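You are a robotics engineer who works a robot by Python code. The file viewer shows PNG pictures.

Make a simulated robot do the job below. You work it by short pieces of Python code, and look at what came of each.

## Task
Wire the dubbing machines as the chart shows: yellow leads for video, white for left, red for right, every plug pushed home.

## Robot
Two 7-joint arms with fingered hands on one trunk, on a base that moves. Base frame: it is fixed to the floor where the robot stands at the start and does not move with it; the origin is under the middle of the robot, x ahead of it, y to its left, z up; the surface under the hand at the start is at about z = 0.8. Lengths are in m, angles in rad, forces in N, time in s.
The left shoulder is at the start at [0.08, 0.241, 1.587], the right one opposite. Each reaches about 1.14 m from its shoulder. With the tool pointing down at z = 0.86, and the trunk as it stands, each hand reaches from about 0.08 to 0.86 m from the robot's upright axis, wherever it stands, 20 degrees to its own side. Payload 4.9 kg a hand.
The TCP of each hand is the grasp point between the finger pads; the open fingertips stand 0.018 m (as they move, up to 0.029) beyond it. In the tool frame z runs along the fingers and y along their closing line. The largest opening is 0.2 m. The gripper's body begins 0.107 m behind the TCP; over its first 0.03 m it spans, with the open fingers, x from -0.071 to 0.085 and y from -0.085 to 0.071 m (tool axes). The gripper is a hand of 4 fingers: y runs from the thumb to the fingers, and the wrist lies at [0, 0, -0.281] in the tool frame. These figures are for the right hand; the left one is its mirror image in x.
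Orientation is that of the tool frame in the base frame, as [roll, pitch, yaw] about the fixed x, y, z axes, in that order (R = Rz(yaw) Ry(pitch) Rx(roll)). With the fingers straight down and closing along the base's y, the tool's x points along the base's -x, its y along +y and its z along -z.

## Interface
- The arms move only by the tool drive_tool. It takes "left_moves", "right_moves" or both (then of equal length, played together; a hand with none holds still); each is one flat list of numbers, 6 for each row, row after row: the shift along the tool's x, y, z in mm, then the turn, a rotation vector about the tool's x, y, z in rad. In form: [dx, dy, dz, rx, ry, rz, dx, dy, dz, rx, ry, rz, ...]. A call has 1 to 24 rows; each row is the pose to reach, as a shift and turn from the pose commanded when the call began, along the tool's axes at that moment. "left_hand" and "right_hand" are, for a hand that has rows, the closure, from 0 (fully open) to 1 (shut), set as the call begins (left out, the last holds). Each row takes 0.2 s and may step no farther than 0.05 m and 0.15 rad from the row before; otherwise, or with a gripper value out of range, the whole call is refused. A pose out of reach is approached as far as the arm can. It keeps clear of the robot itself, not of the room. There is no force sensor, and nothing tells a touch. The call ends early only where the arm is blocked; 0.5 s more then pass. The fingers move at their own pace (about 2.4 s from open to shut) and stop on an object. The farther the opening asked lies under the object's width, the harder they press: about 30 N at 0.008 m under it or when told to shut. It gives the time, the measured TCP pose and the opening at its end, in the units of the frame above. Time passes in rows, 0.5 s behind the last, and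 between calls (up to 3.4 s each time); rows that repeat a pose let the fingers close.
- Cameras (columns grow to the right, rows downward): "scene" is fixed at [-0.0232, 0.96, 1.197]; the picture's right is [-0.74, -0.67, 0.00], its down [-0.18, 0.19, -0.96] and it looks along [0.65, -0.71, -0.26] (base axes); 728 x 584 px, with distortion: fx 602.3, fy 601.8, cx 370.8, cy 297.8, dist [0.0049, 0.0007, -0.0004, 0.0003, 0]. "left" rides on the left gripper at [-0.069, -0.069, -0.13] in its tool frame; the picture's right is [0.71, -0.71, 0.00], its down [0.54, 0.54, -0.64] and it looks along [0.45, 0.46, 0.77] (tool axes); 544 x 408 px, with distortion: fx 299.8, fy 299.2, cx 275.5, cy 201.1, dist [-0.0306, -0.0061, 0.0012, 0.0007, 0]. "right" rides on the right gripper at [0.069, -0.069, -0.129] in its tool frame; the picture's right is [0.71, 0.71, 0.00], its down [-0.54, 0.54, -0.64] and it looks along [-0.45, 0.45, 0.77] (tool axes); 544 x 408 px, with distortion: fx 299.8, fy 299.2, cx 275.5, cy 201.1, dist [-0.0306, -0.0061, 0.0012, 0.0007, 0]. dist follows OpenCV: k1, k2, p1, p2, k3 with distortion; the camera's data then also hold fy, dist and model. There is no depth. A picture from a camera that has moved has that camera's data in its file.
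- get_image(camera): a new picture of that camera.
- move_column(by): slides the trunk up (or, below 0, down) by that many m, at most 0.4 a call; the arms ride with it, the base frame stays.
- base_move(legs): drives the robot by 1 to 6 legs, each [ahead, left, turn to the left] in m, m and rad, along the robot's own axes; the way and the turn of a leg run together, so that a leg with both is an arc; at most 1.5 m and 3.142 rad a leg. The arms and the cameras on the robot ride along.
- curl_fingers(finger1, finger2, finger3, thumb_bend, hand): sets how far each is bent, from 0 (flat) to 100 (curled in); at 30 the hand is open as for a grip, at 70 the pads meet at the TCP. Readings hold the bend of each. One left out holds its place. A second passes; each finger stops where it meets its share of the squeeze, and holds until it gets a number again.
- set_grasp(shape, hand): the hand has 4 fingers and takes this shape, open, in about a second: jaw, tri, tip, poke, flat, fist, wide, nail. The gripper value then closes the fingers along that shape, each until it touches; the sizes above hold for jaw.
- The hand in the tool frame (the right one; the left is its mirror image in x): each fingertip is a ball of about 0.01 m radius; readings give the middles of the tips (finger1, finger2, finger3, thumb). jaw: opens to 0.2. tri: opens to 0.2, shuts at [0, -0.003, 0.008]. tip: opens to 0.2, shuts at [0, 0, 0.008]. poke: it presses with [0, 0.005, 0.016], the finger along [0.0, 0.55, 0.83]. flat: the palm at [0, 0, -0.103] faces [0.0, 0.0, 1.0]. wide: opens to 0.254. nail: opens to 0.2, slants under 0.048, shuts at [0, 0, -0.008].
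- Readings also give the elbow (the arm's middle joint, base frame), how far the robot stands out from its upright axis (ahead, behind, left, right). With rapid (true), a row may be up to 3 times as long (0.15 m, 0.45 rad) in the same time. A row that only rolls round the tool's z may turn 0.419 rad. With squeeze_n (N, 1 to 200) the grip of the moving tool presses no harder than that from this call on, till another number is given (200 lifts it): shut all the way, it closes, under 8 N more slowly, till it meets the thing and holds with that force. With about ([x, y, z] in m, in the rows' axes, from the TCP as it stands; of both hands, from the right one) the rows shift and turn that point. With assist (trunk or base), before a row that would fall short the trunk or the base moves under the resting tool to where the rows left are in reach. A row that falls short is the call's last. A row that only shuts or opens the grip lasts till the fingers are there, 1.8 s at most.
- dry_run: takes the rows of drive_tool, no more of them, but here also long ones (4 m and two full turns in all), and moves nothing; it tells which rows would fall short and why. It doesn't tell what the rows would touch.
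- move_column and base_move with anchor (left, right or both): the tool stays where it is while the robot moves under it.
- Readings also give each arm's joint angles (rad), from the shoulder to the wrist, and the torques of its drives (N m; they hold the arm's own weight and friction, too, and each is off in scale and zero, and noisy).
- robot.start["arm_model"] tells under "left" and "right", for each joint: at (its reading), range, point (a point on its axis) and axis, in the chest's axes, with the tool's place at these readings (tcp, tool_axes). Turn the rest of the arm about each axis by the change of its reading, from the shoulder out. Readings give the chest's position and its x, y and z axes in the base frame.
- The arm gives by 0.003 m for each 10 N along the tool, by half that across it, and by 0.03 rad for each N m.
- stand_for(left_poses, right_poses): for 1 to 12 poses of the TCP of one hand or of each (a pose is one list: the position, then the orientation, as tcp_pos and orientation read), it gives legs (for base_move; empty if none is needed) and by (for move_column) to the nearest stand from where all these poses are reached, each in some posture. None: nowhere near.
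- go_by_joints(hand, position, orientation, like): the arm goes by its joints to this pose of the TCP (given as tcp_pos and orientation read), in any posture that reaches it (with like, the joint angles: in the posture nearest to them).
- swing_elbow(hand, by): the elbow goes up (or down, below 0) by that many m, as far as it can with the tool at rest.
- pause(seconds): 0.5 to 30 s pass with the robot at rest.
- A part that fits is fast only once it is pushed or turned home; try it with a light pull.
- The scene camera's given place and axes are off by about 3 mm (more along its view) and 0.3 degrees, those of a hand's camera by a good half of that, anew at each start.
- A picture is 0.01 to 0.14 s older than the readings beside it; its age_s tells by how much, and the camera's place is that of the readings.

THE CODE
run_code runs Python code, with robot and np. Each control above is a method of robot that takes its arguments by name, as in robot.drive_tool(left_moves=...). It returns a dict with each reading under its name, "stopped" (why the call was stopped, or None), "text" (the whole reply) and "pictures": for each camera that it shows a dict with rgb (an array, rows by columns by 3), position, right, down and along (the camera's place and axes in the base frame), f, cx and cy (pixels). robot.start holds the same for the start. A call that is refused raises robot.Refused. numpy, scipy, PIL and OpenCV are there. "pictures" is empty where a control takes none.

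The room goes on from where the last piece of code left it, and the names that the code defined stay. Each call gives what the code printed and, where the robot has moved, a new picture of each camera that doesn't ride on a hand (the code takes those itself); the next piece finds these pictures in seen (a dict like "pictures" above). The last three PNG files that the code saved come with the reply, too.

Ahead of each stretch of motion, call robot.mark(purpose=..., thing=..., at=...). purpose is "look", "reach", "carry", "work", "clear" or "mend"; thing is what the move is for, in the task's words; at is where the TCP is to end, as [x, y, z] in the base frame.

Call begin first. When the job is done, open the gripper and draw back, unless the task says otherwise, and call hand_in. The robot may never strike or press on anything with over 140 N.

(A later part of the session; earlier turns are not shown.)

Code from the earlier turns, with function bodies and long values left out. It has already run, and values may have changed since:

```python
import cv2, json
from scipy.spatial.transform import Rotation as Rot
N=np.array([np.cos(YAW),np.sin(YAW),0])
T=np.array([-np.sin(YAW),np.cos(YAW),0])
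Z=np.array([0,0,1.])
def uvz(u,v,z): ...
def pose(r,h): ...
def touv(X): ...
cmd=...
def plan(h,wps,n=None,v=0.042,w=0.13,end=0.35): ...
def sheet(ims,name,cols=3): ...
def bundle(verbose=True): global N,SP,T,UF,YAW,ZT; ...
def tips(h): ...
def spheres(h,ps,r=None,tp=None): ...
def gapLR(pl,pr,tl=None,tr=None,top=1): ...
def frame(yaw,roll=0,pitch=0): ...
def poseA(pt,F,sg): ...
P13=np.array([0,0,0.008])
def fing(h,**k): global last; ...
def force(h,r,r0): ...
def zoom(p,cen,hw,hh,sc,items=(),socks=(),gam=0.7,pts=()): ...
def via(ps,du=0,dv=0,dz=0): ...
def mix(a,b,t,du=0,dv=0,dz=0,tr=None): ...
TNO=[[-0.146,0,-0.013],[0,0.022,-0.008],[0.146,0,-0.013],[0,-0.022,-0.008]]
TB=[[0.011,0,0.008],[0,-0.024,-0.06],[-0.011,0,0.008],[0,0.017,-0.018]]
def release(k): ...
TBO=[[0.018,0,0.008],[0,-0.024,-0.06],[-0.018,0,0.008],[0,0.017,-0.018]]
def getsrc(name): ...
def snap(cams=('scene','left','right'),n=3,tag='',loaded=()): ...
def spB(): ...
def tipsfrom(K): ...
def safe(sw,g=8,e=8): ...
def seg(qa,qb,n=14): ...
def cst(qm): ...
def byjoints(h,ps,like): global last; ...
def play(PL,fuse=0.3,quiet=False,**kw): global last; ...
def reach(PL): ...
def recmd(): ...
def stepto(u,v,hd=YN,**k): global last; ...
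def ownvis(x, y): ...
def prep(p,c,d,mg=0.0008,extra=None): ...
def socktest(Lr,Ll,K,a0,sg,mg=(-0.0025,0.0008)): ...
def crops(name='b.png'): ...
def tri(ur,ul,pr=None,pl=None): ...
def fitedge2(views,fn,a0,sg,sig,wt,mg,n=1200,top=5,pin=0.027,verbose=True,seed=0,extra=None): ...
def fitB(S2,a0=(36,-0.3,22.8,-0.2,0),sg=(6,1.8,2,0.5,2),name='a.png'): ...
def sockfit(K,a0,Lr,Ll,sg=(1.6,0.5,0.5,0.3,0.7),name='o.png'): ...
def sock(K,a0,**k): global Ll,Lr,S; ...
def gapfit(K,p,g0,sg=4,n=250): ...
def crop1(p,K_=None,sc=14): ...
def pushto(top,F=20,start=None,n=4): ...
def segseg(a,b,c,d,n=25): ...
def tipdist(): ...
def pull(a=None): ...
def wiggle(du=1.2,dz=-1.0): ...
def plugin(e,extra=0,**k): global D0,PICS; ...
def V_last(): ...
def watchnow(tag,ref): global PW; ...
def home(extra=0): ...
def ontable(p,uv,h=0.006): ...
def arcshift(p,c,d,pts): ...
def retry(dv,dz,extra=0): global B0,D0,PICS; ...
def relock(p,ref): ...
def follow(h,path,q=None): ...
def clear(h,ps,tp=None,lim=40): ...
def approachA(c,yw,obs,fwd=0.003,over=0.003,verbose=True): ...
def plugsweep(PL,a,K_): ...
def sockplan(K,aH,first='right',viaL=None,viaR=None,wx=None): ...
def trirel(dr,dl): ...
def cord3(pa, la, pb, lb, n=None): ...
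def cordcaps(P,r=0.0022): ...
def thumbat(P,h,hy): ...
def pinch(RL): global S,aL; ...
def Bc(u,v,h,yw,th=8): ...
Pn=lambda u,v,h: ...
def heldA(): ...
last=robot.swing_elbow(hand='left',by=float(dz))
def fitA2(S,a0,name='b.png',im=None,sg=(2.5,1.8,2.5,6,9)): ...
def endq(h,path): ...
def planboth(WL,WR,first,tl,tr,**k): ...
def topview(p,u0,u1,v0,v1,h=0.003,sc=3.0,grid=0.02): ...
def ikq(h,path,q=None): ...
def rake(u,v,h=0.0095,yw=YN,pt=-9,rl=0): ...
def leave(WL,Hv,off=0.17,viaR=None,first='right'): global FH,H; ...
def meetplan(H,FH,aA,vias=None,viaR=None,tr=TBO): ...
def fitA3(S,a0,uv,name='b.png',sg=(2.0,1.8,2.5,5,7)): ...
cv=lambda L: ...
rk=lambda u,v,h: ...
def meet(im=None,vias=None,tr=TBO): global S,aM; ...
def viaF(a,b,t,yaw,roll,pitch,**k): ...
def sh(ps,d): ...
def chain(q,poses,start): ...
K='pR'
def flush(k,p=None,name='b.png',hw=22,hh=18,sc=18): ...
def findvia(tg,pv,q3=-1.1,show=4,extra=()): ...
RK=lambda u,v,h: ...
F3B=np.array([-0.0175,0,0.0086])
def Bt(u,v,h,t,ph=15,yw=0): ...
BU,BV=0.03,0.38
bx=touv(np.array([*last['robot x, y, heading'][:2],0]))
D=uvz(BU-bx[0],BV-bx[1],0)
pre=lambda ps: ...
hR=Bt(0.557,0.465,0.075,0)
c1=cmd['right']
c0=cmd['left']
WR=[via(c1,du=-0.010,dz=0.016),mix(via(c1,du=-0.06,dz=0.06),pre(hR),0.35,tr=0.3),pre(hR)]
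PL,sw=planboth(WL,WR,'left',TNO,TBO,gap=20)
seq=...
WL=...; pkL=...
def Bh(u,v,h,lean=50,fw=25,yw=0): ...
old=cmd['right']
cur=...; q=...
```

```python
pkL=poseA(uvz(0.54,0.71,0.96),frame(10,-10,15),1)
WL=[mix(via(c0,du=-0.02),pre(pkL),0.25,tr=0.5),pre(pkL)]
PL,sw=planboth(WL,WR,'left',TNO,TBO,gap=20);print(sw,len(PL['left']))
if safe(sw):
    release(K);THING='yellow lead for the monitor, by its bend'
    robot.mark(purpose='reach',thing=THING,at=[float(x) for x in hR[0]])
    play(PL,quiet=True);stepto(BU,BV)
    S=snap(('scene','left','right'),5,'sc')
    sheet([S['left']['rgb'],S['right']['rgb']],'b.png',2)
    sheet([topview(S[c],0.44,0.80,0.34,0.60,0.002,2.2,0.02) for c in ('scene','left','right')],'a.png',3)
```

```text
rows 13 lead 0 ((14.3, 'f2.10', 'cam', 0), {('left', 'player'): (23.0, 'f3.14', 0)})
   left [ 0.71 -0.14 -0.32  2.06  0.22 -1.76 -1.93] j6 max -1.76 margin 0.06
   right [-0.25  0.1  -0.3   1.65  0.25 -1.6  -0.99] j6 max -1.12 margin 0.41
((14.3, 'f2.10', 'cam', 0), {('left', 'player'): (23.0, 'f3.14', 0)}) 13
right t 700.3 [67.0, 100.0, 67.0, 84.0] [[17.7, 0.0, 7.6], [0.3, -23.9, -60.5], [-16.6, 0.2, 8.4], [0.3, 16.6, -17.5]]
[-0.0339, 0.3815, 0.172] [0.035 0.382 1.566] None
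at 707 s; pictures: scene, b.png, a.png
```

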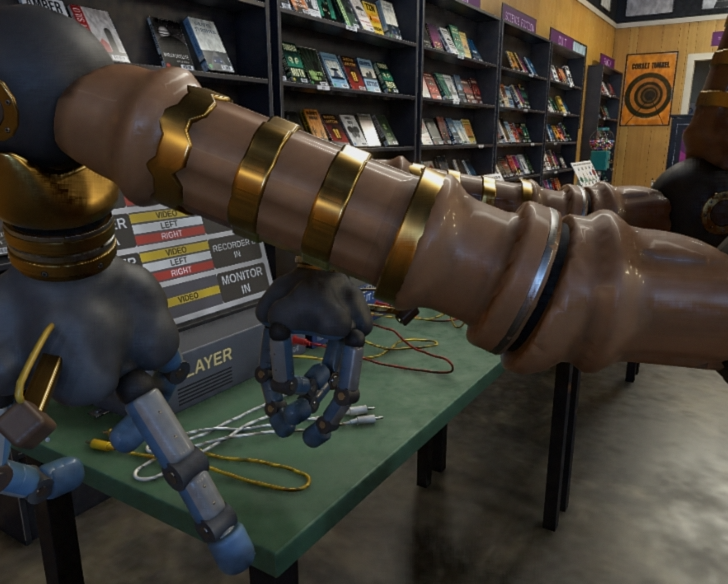

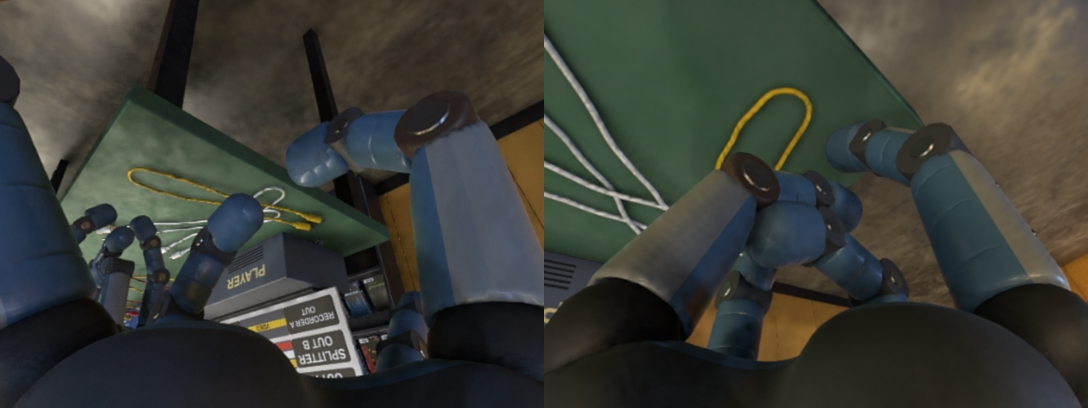

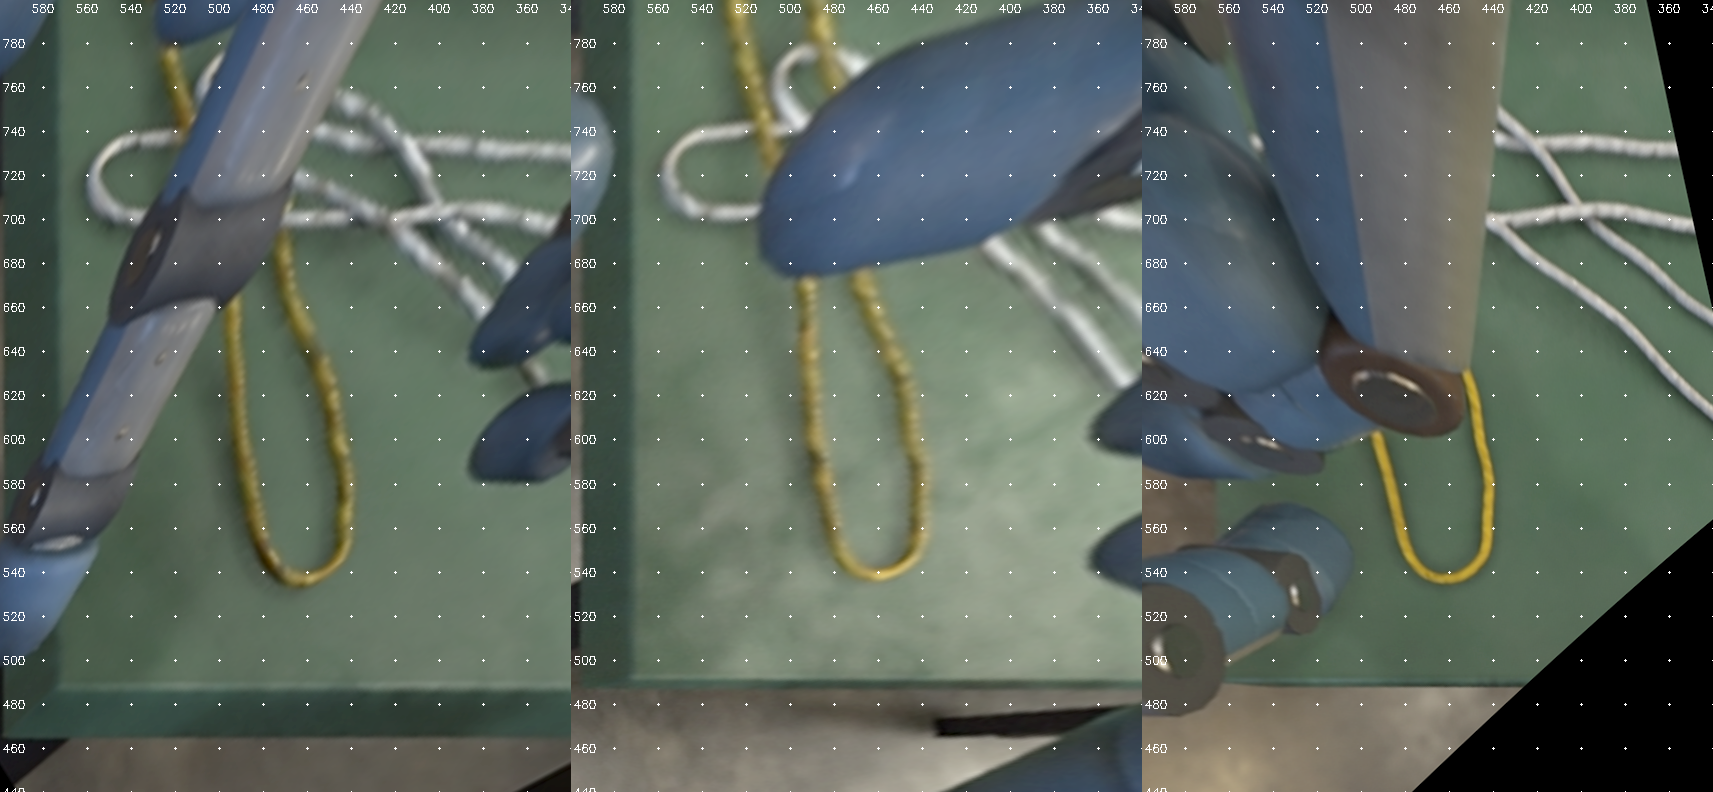

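```python
V0=0.461
R_=[Bt(0.558,V0,0.045,-1),Bt(0.558,V0,0.02,-3),Bt(0.555,V0,0.0095,-3)]
R2=[Bt(u,V0,0.0095,t) for u,t in [(0.540,-3),(0.526,-3),(0.515,3),(0.509,11),(0.504,19),(0.498,26),(0.492,32)]]
robot.mark(purpose='work',thing='slide the yellow lead\'s bend to the table edge',at=[float(x) for x in R2[-1][0]])
play({'right':R_+R2},fuse=0)
t=np.array(last['right_fingertips']);p,Rm=pose(last,'right');print([np.round(touv(p+Rm@x)-[0,0,ZT],4) for x in t])
S=snap(('scene','left','right'),5,'sc');X=uvz(0.485,V0,ZT)
sheet([zoom(S['scene'],X,50,40,6),zoom(S['left'],X,30,24,10),zoom(S['right'],X,75,60,4)],'a.png',3)
```

```text
right t 709.2 pinch uvz [0.478  0.4612 0.803 ] err mm [1.1 0.3 3.6] q [-0.31 -0.3  -0.37  1.74 -0.27 -0.86 -0.9 ]
[array([ 0.4644,  0.4611, -0.0046]), array([0.4469, 0.4197, 0.0549]), array([0.4957, 0.4561, 0.0138]), array([0.4616, 0.4713, 0.0292])]
at 711 s; pictures: scene, a.png
```

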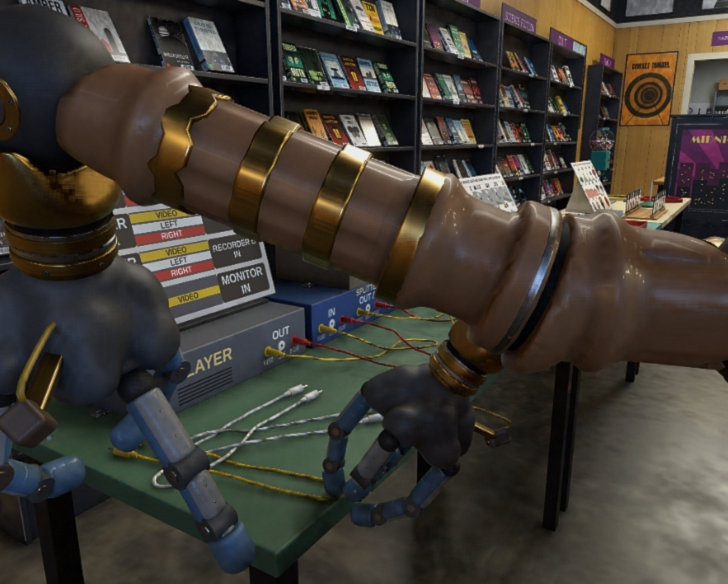

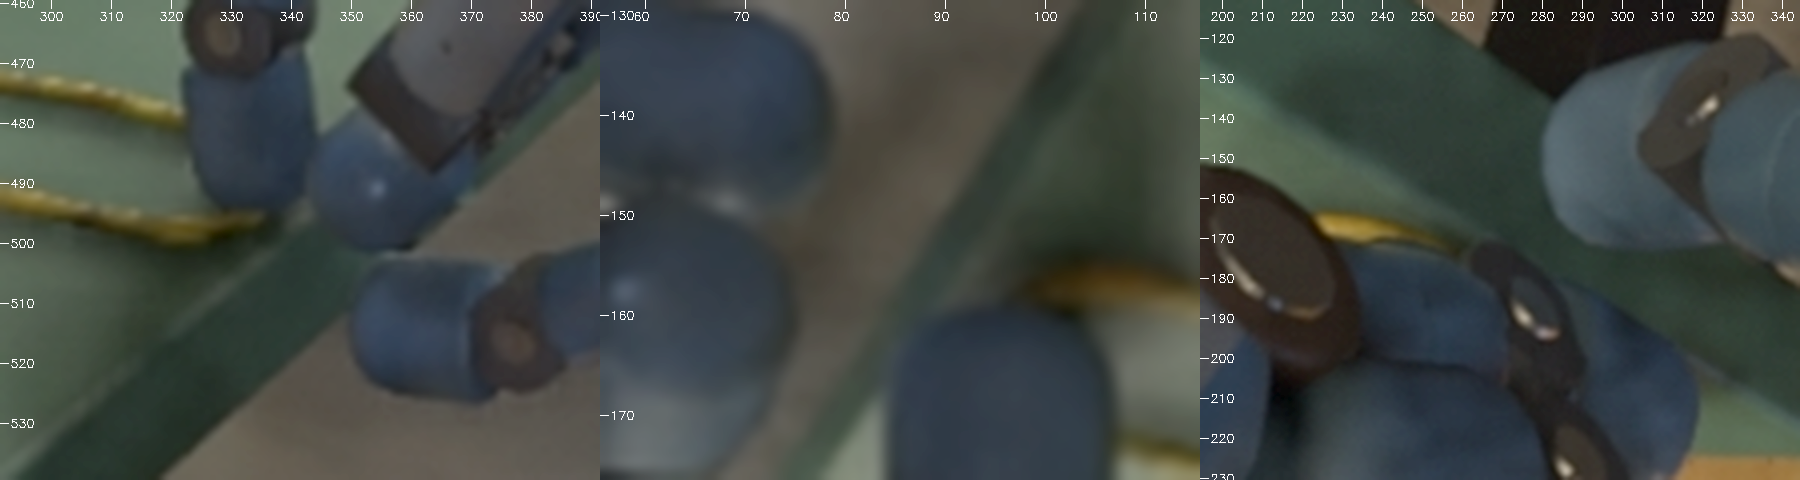

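```python
sheet([topview(S[c],0.46,0.56,0.41,0.52,0.002,5,0.01) for c in ('scene','left','right')],'a.png',3)
sheet([topview(S[c],0.66,0.86,0.38,0.58,0.004,4,0.02) for c in ('scene','left')],'b.png',2)
print(force('right') if False else '',last['right_joint torques'])
```

```text
[-1.29, -0.73, -2.44, 6.83, 0.4, -1.01, 0.13]
at 711 s; pictures: a.png, b.png
```

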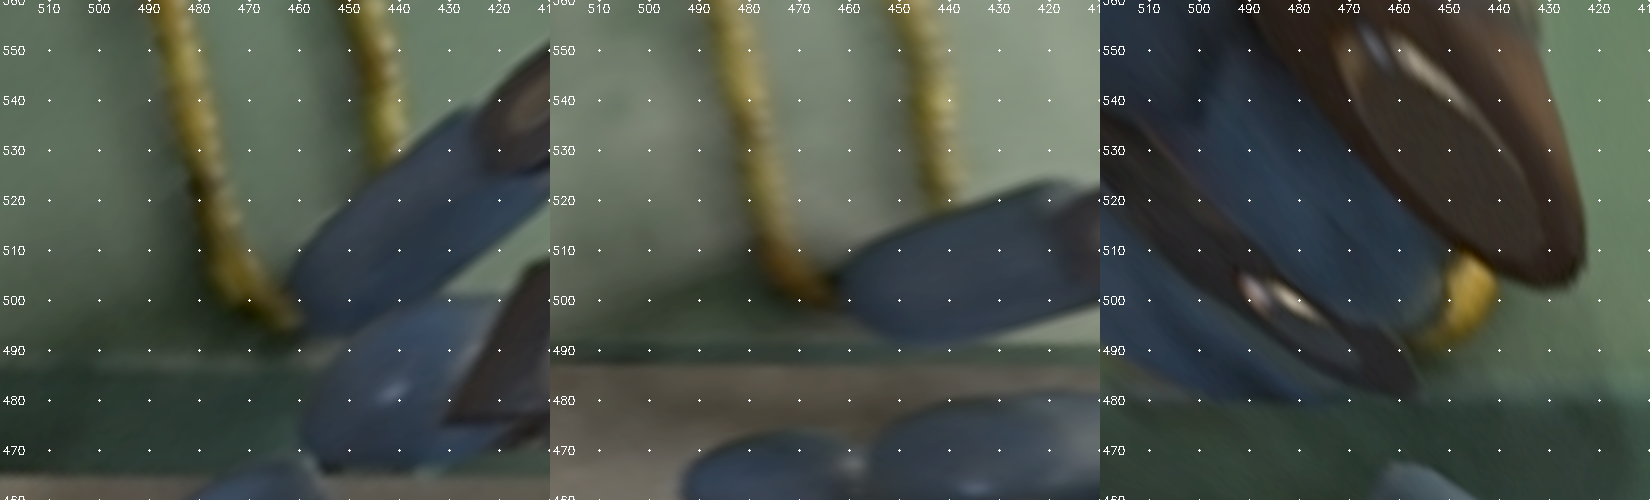

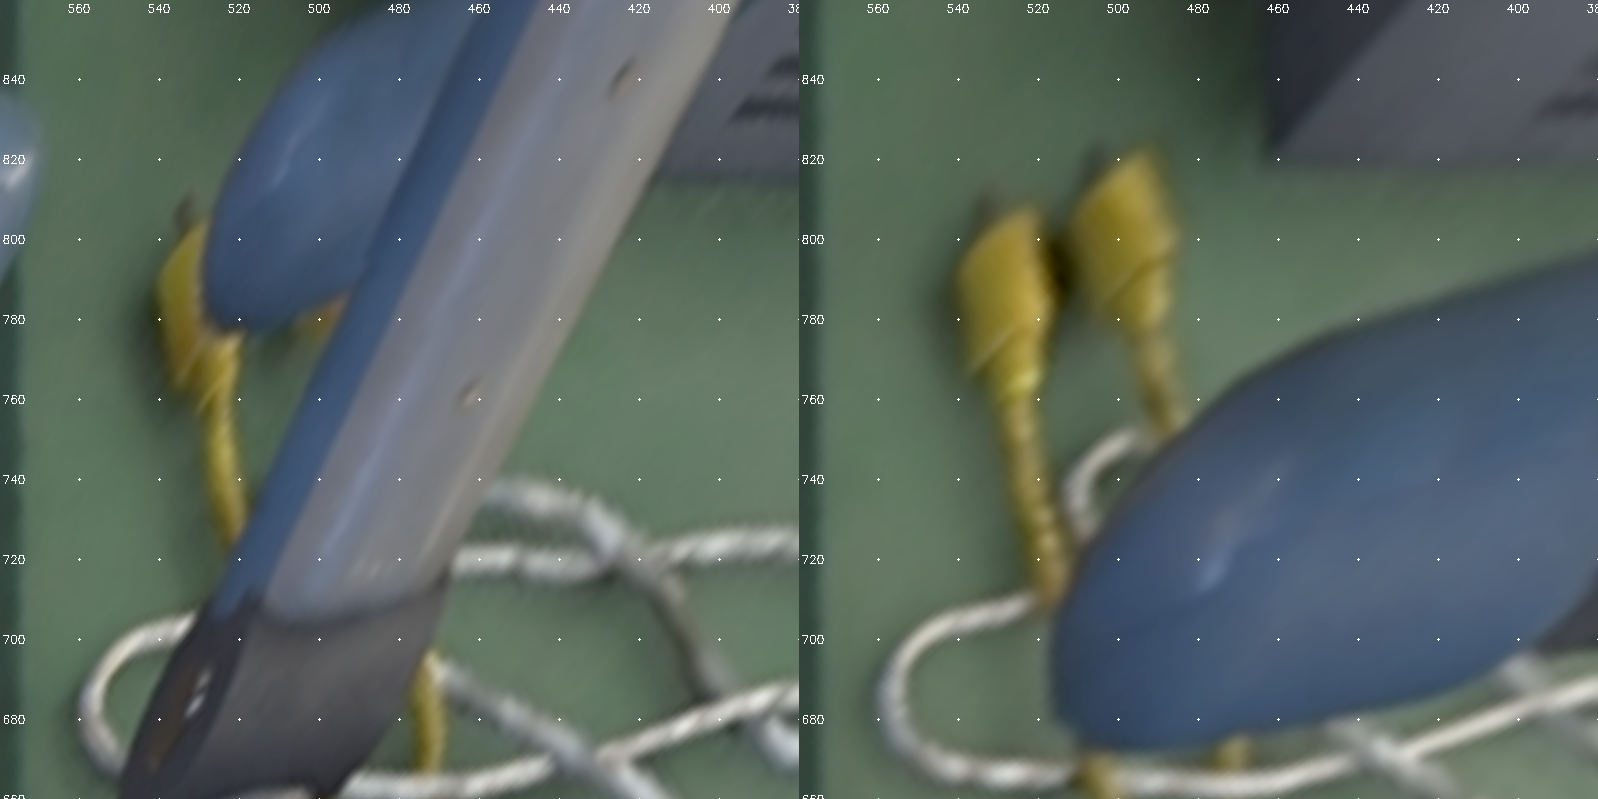

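```python
R_=[Bt(0.495,0.459,0.0185,28),Bt(0.5085,0.4445,0.0185,20),Bt(0.5085,0.4445,0.0112,20),Bt(0.500,0.4445,0.0112,25),Bt(0.490,0.4445,0.0112,30)]
robot.mark(purpose='mend',thing='slide the yellow lead\'s bend past the table edge',at=[float(x) for x in R_[-1][0]])
play({'right':R_},fuse=0)
t=np.array(last['right_fingertips']);p,Rm=pose(last,'right');print([np.round(touv(p+Rm@x)-[0,0,ZT],4) for x in t])
S=snap(('scene','left','right'),5,'sc');X=uvz(0.485,V0,ZT)
sheet([zoom(S['scene'],X,50,40,6),zoom(S['left'],X,30,24,10),zoom(S['right'],X,75,60,4)],'b.png',3)
sheet([topview(S[c],0.45,0.55,0.41,0.52,0.002,5,0.01) for c in ('scene','left','right')],'a.png',3)
```

```text
right t 712.2 pinch uvz [0.4788 0.4439 0.8057] err mm [ 4.1 -0.5  4.1] q [-0.31 -0.31 -0.33  1.77 -0.21 -0.89 -0.96]
[array([ 0.4648,  0.4437, -0.0014]), array([0.4492, 0.4026, 0.0589]), array([0.4952, 0.4383, 0.0151]), array([0.4638, 0.4543, 0.0323])]
at 712 s; pictures: scene, b.png, a.png
```

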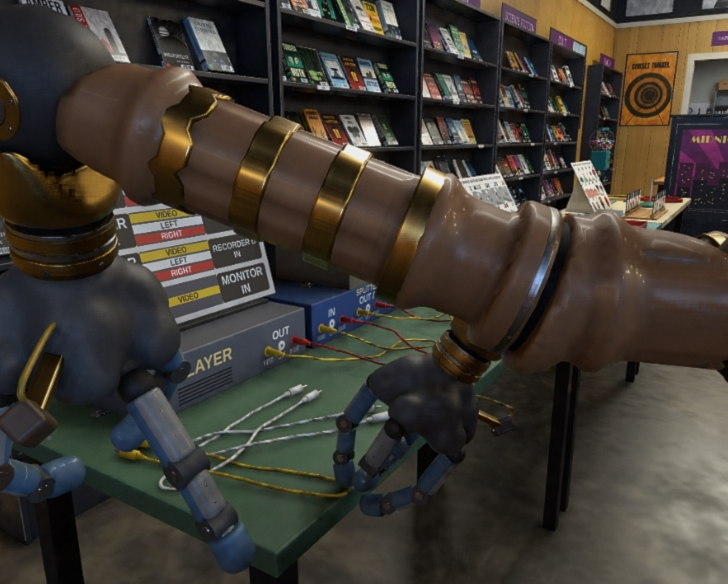

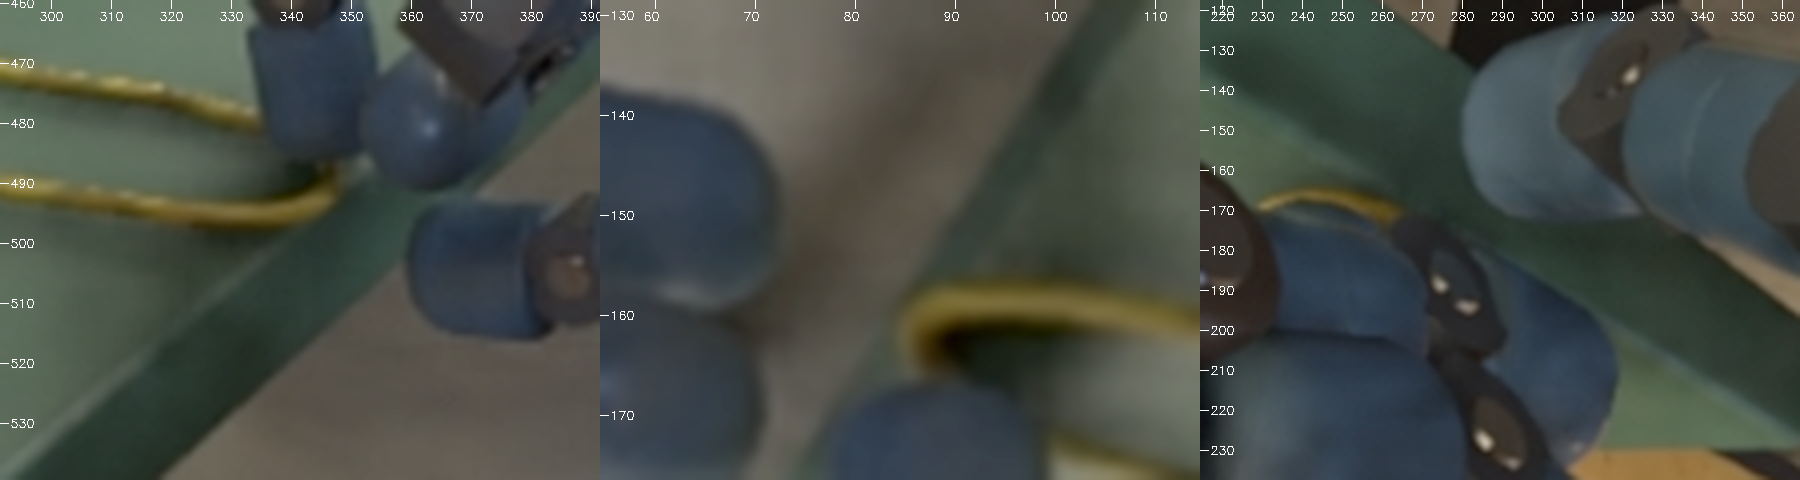

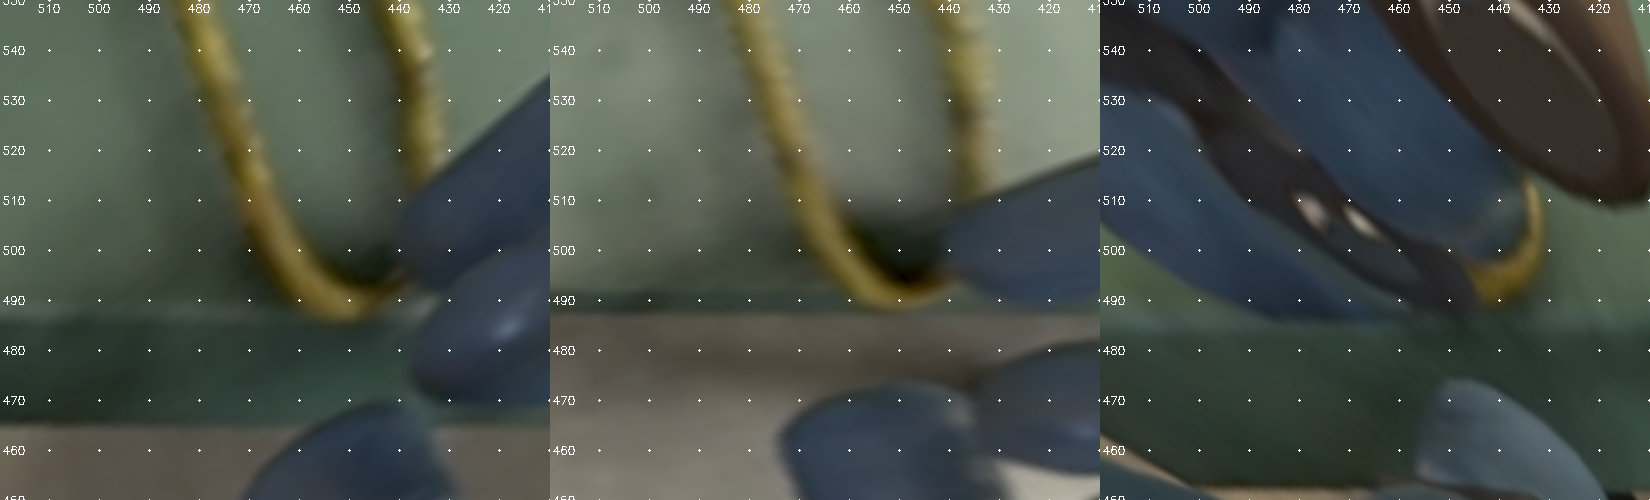

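```python
VL=0.4755
R_=[Bt(0.497,0.4445,0.022,24,12),Bt(0.512,0.458,0.026,14,9),Bt(0.526,0.471,0.025,5,5),Bt(0.532,VL,0.020,-1,3),Bt(0.532,VL,0.0128,-1,3),
    Bt(0.521,VL,0.0128,0,3),Bt(0.511,VL,0.0128,4,3),Bt(0.501,VL,0.0128,9,3),Bt(0.493,VL,0.0128,13,3),Bt(0.493,VL-0.002,0.026,15,5)]
robot.mark(purpose='mend',thing='slide the yellow lead\'s bend past the table edge',at=[float(x) for x in R_[-1][0]])
play({'right':R_},fuse=0)
t=np.array(last['right_fingertips']);p,Rm=pose(last,'right');print([np.round(touv(p+Rm@x)-[0,0,ZT],4) for x in t])
S=snap(('scene','left','right'),5,'sc');X=uvz(0.475,0.455,ZT)
sheet([zoom(S['scene'],X,50,40,6),zoom(S['left'],X,30,24,10),zoom(S['right'],X,75,60,4)],'b.png',3)
sheet([topview(S[c],0.44,0.54,0.40,0.51,0.002,5,0.01) for c in ('scene','left','right')],'a.png',3)
```

```text
Traceback (most recent call last):
  File "code382", line 5, in <module>
    play({'right':R_},fuse=0)
    ~~~~^^^^^^^^^^^^^^^^^^^^^
  File "code235", line 5, in play
    r=robot.drive_tool(**{h+'_moves':rows(h,PL[h][a:a+sz]) for h in PL},**kw);last=r
Refused: row 2 steps farther than a row can; nothing moved
at 712 s; pictures: scene
```

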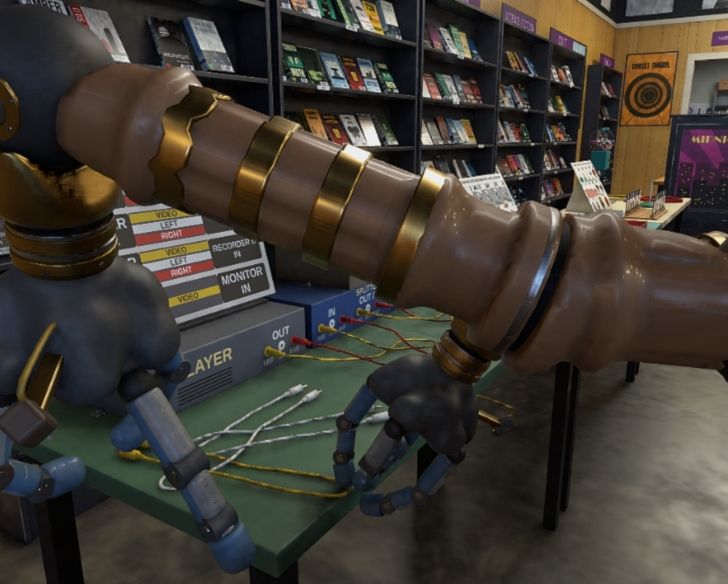

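```python
R_=[Bt(0.496,0.4445,0.022,23,13),Bt(0.506,0.452,0.027,15.5,10.5),Bt(0.518,0.464,0.027,8,8),Bt(0.529,0.473,0.023,1.5,5),Bt(0.532,VL,0.0128,-1,3),
    Bt(0.521,VL,0.0128,0,3),Bt(0.511,VL,0.0128,4,3),Bt(0.501,VL,0.0128,9,3),Bt(0.493,VL,0.0128,13,3),Bt(0.493,VL-0.002,0.026,15,5)]
robot.mark(purpose='mend',thing='slide the yellow lead\'s bend past the table edge',at=[float(x) for x in R_[-1][0]])
play({'right':R_},fuse=0)
t=np.array(last['right_fingertips']);p,Rm=pose(last,'right');print([np.round(touv(p+Rm@x)-[0,0,ZT],4) for x in t])
S=snap(('scene','left','right'),5,'sc');X=uvz(0.475,0.455,ZT)
sheet([zoom(S['scene'],X,50,40,6),zoom(S['left'],X,30,24,10),zoom(S['right'],X,75,60,4)],'b.png',3)
sheet([topview(S[c],0.44,0.54,0.40,0.51,0.002,5,0.01) for c in ('scene','left','right')],'a.png',3)
```

```text
right t 714.9 pinch uvz [0.4752 0.4738 0.8218] err mm [-0.7  0.4  1.1] q [-0.35 -0.09 -0.43  1.71 -0.16 -1.38 -0.8 ]
[array([0.4595, 0.4737, 0.0188]), array([0.4592, 0.4434, 0.0869]), array([0.4839, 0.4668, 0.0284]), array([0.4685, 0.4879, 0.049 ])]
at 715 s; pictures: scene, b.png, a.png
```

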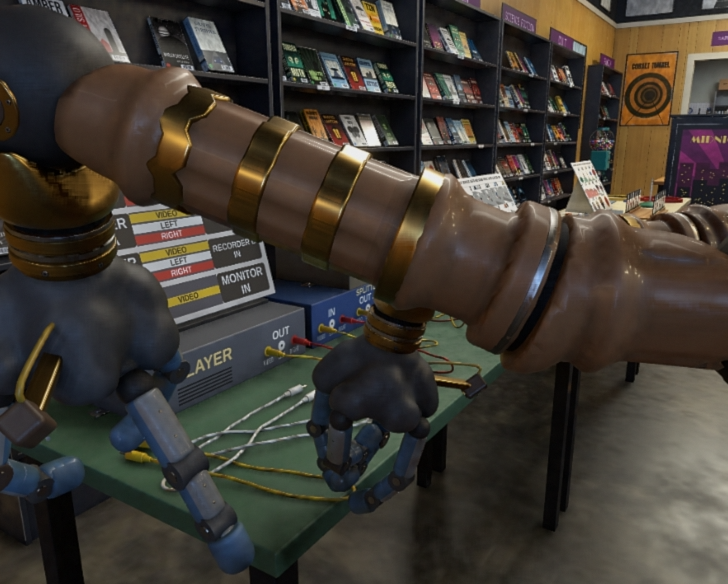

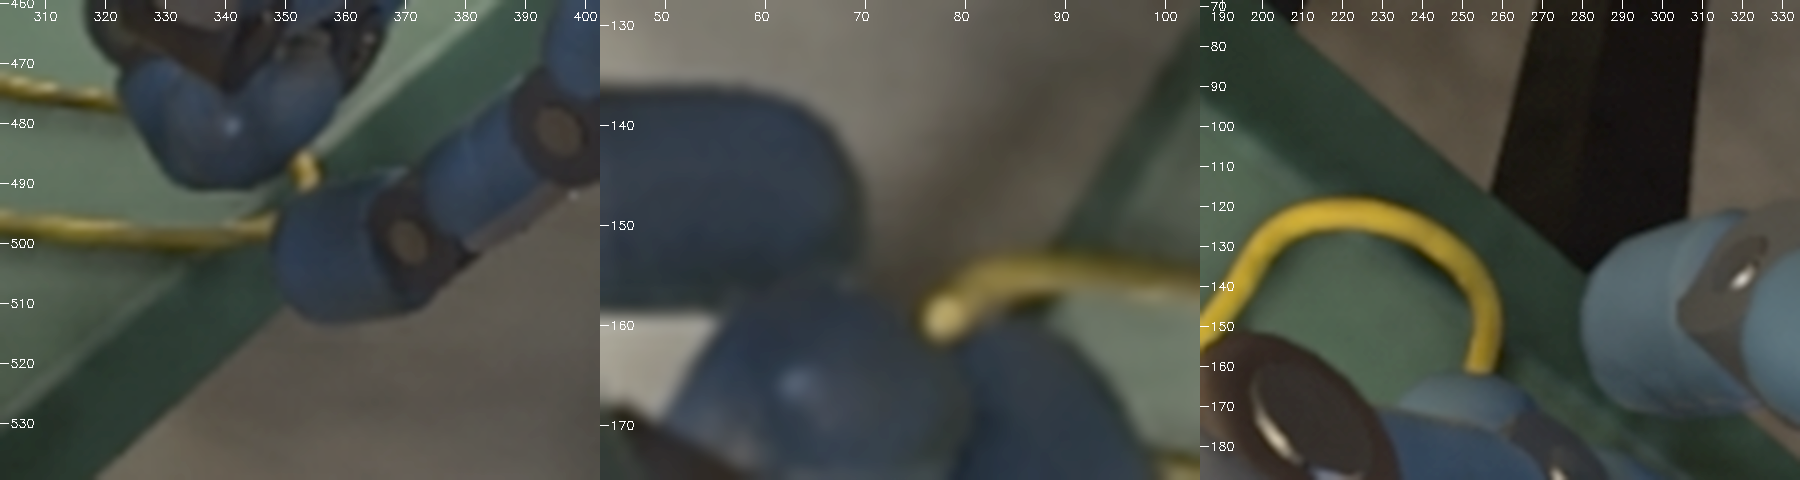

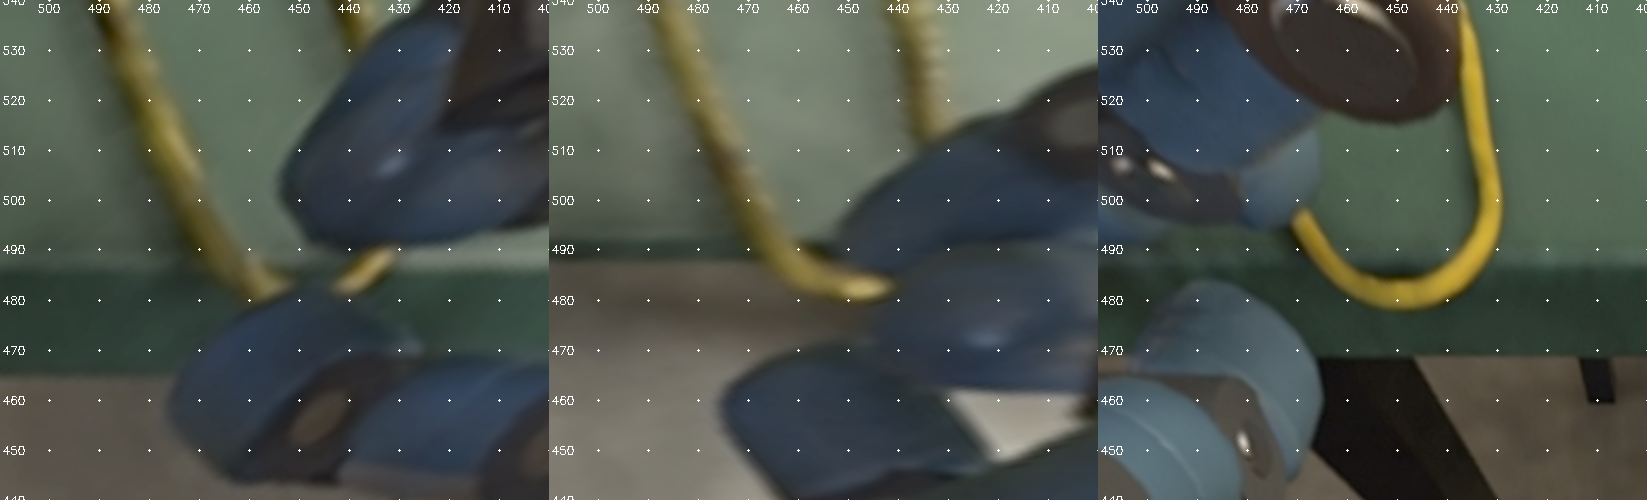

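```python
tips('right');print(last['right_bend'],last['right_fingertips'],last['right_shape'],last['right_width'])
r=robot.get_image(camera='right');print({k:r[k] for k in r if k in('right_bend','right_fingertips','clock')})
sheet([cv2.resize(S['right']['rgb'],(1088,816),interpolation=cv2.INTER_CUBIC),zoom(S['scene'],uvz(0.475,0.47,ZT+0.05),80,85,4)],'a.png',2)
```

```text
t 714.9 [67.0, 100.0, 71.0, 83.0] [[16.3, -0.2, 8.2], [-0.8, -24.5, -60.2], [-9.7, -6.8, 4.5], [-0.1, 16.4, -17.3]]
[67.0, 100.0, 71.0, 83.0] [[0.0163, -0.0002, 0.0082], [-0.0008, -0.0245, -0.0602], [-0.0097, -0.0068, 0.0045], [-0.0001, 0.0164, -0.0173]] fingers 0.0205
{}
at 715 s; pictures: none, as the robot has not moved
```

```python
last=robot.pause(seconds=0.5);tips('right');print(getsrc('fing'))
S=snap(('scene','right'),5,'sc')
sheet([cv2.resize(S['right']['rgb'][60:300,150:440],None,fx=3.2,fy=3.2,interpolation=cv2.INTER_CUBIC),zoom(S['scene'],uvz(0.475,0.47,ZT+0.05),80,85,4)],'a.png',2)
```

```text
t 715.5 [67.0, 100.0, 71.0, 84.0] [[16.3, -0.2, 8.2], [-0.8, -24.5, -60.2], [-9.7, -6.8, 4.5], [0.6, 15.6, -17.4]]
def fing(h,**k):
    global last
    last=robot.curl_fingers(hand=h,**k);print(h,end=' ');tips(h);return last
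at 716 s; pictures: scene, a.png
```

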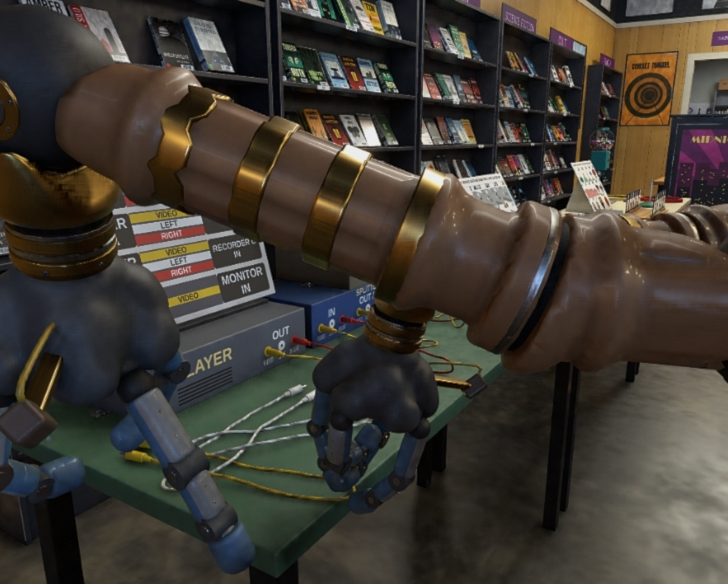

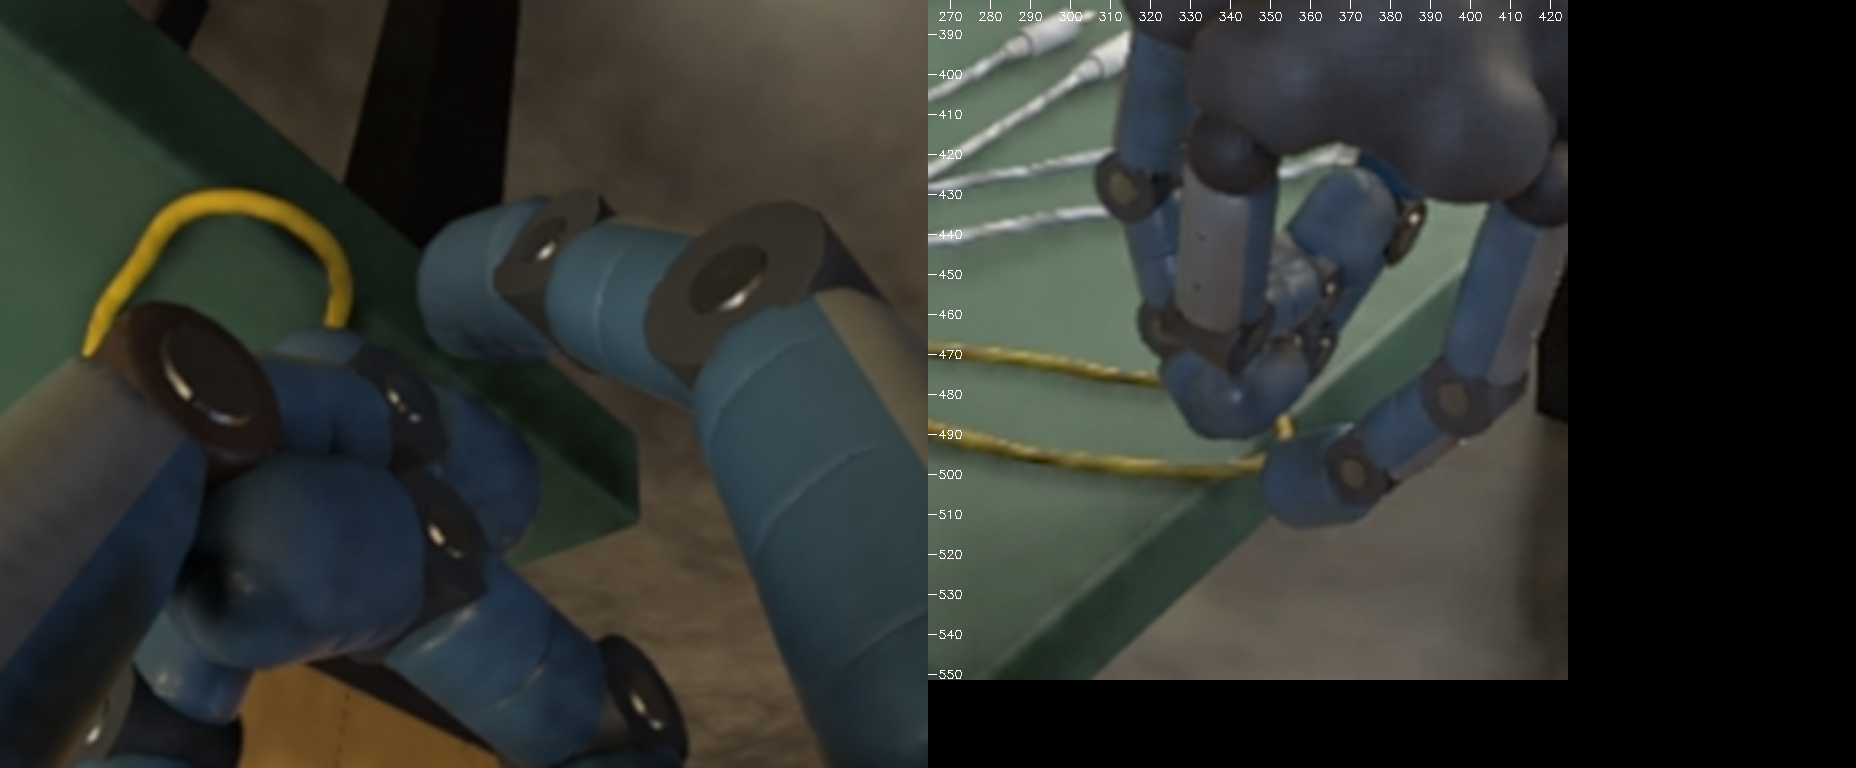

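```python
def Bp(u,v,h,t,ph=5,yw=0):
    Rm=Bt(u,v,h,t,ph,yw)[1];return (uvz(u,v,ZT+h)-Rm@P13,Rm)
tg=Bp(0.4815,0.449,0.0017,44)
W=[Bp(0.476,0.458,0.019,30),Bp(0.478,0.450,0.011,41),tg];R_=plan('right',W,v=0.012,w=0.13);print(len(R_),endq('right',R_))
robot.mark(purpose='reach',thing='yellow lead for the monitor, by its bend',at=[float(x) for x in tg[0]])
fing('right',finger1=66.5,finger3=67)
t=np.array(last['right_fingertips'])
if abs(t[2,1])<0.002:
    play({'right':R_},fuse=0);p,Rm=pose(last,'right');print([np.round(touv(p+Rm@x)-[0,0,ZT],4) for x in np.array(last['right_fingertips'])])
    S=snap(('scene','left','right'),5,'sc');X=uvz(0.4815,0.449,ZT+0.002)
    sheet([zoom(S['scene'],X,50,40,6,pts=[X]),zoom(S['left'],X,30,24,10,pts=[X]),zoom(S['right'],X,75,60,4,pts=[X])],'b.png',3)
```

```text
6 (array([-0.3927, -0.2818, -0.4389,  1.6342, -0.7673, -0.8597, -0.4627]), np.float64(-0.8597012475162402), np.float64(0.7017305399742988))
right t 716.8 [66.0, 100.0, 67.0, 85.0] [[19.7, 0.5, 8.4], [-0.8, -24.5, -60.2], [-17.0, -1.1, 7.6], [-0.1, 14.4, -15.0]]
right t 718.4 pinch uvz [0.4816 0.4497 0.7998] err mm [ 0.1  0.7 -0.5] q [-0.39 -0.29 -0.44  1.64 -0.77 -0.86 -0.46]
[array([ 0.4676,  0.4503, -0.0127]), array([0.4367, 0.4191, 0.0492]), array([0.4937, 0.4486, 0.0132]), array([0.4618, 0.4652, 0.0207])]
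at 719 s; pictures: scene, b.png
```

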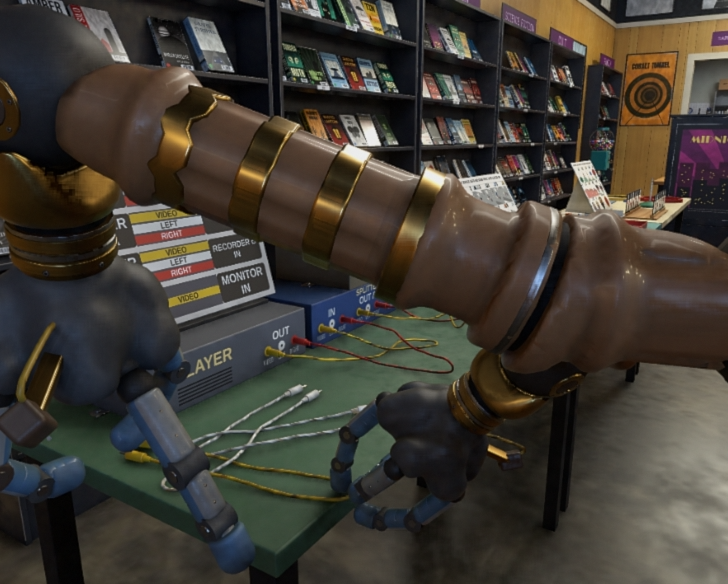

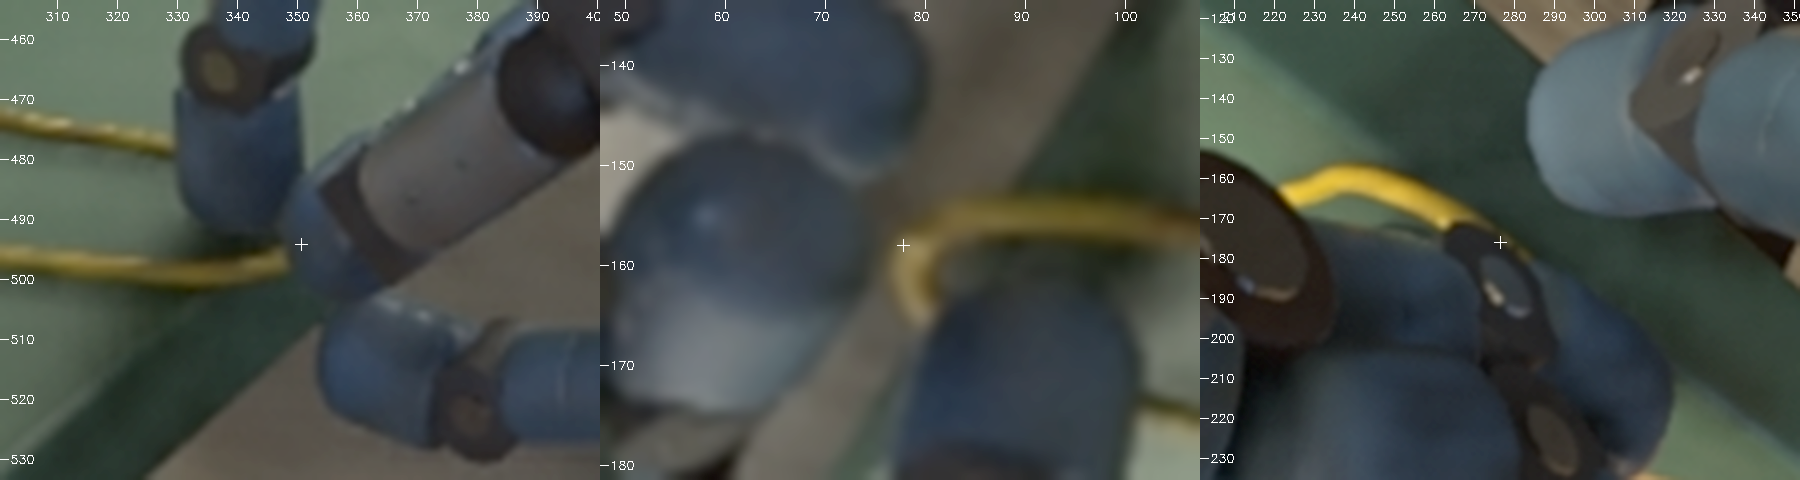

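```python
fing('right',finger1=75,finger3=75);print('spacing %.1f'%spB())
robot.mark(purpose='carry',thing='yellow lead, up out of the white leads',at=[float(x) for x in uvz(0.495,0.449,ZT+0.045)])
play({'right':[Bp(0.481,0.449,0.008,44),Bp(0.484,0.449,0.022,42),Bp(0.495,0.449,0.045,39)]},fuse=0);tips('right')
S=snap(('scene','left','right'),5,'sc');X=uvz(0.495,0.449,ZT+0.045)
sheet([zoom(S['scene'],X,50,40,6,pts=[X]),zoom(S['left'],X,30,24,10,pts=[X]),zoom(S['right'],X,75,60,4,pts=[X])],'b.png',3)
```

```text
right t 720.0 [70.0, 100.0, 71.0, 84.0] [[11.7, -1.1, 5.7], [-0.8, -24.5, -60.2], [-10.0, -0.2, 5.9], [-0.1, 16.6, -18.9]]
spacing 21.7
right t 721.0 pinch uvz [0.4957 0.45   0.8435] err mm [ 0.7  1.  -0.1] q [-0.39 -0.27 -0.42  1.78 -0.58 -1.01 -0.66]
t 721.0 [70.0, 100.0, 71.0, 85.0] [[11.7, -1.1, 5.7], [-0.8, -24.5, -60.2], [-10.0, -0.2, 5.9], [-1.3, 14.1, -15.8]]
at 721 s; pictures: scene, b.png
```

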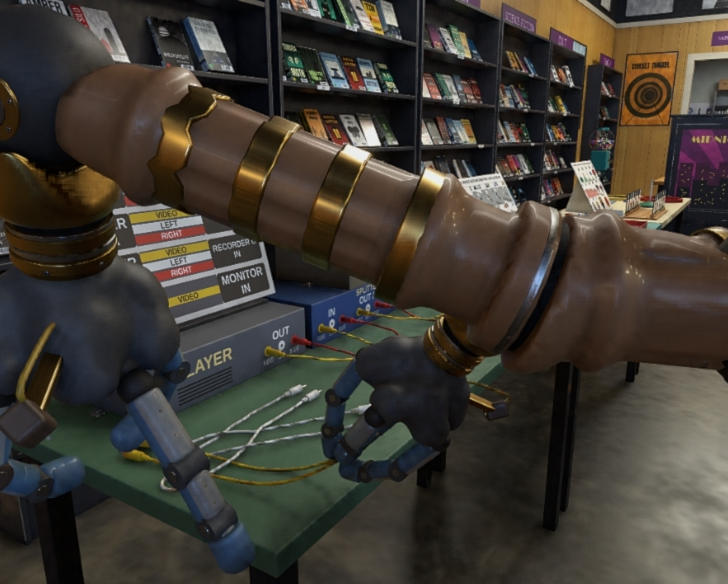

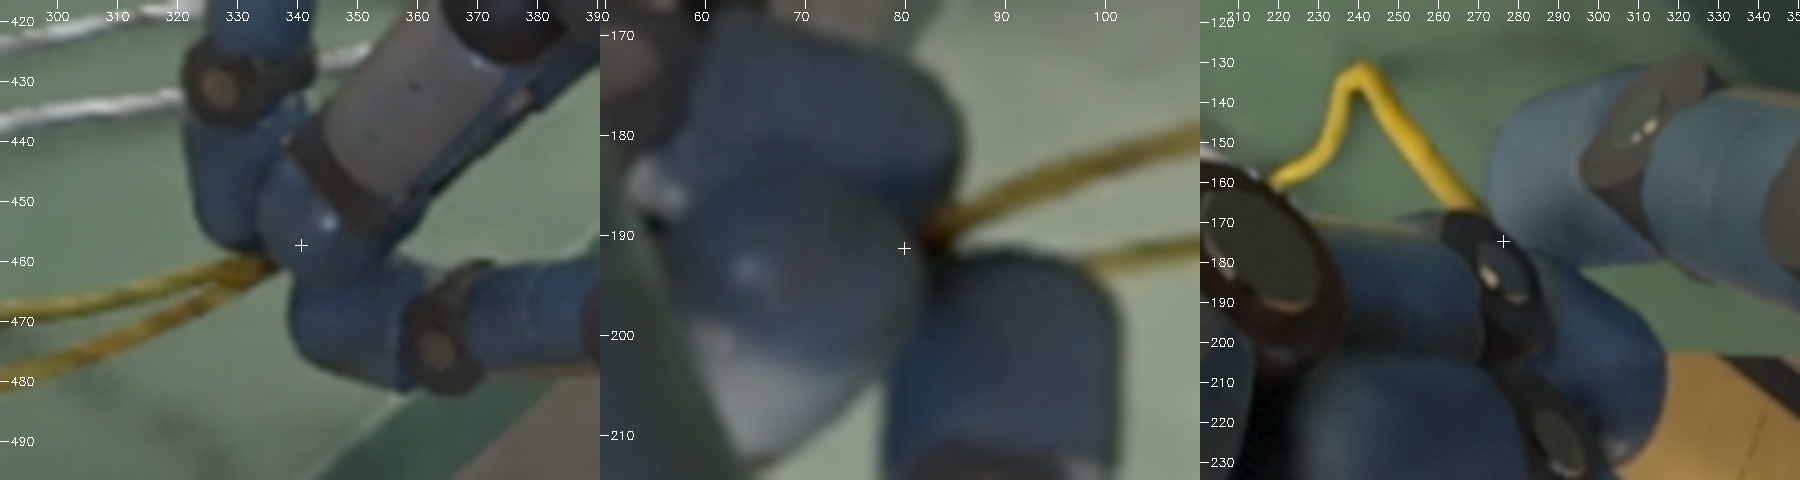

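```python
W=[Bp(0.52,0.458,0.125,36),Bp(0.585,0.475,0.205,33),Bp(0.66,0.487,0.26,32),Bp(0.69,0.49,0.315,34)]
R_=plan('right',W,v=0.028,w=0.1);print(len(R_),endq('right',R_),min(gapLR(cmd['left'],p,TNO,TB)[0][0] for p in R_),clear('right',W[-1],TB,80))
robot.mark(purpose='carry',thing='yellow lead, up out of the white leads',at=[float(x) for x in W[-1][0]])
play({'right':R_},fuse=0);tips('right')
S=snap(('scene','left','right'),5,'sc');X=uvz(0.72,0.49,ZT+0.04)
sheet([zoom(S['scene'],X,90,70,5),zoom(S['left'],X,90,70,5)],'b.png',2);sheet([S['left']['rgb'],S['right']['rgb']],'a.png',2)
```

```text
14 (array([-0.3416,  0.3077, -0.37  ,  1.8889, -0.1992, -1.661 , -0.94  ]), np.float64(-1.0607545603397688), np.float64(0.3461614826767383)) 116.5 {}
right t 725.1 pinch uvz [0.6891 0.4889 1.1149] err mm [-0.9 -1.1  1.3] q [-0.34  0.3  -0.38  1.91 -0.21 -1.67 -0.93]
t 725.1 [70.0, 100.0, 71.0, 85.0] [[11.7, -1.1, 5.7], [-0.8, -24.5, -60.2], [-10.0, -0.2, 5.9], [-1.3, 14.1, -15.8]]
at 725 s; pictures: scene, b.png, a.png
```

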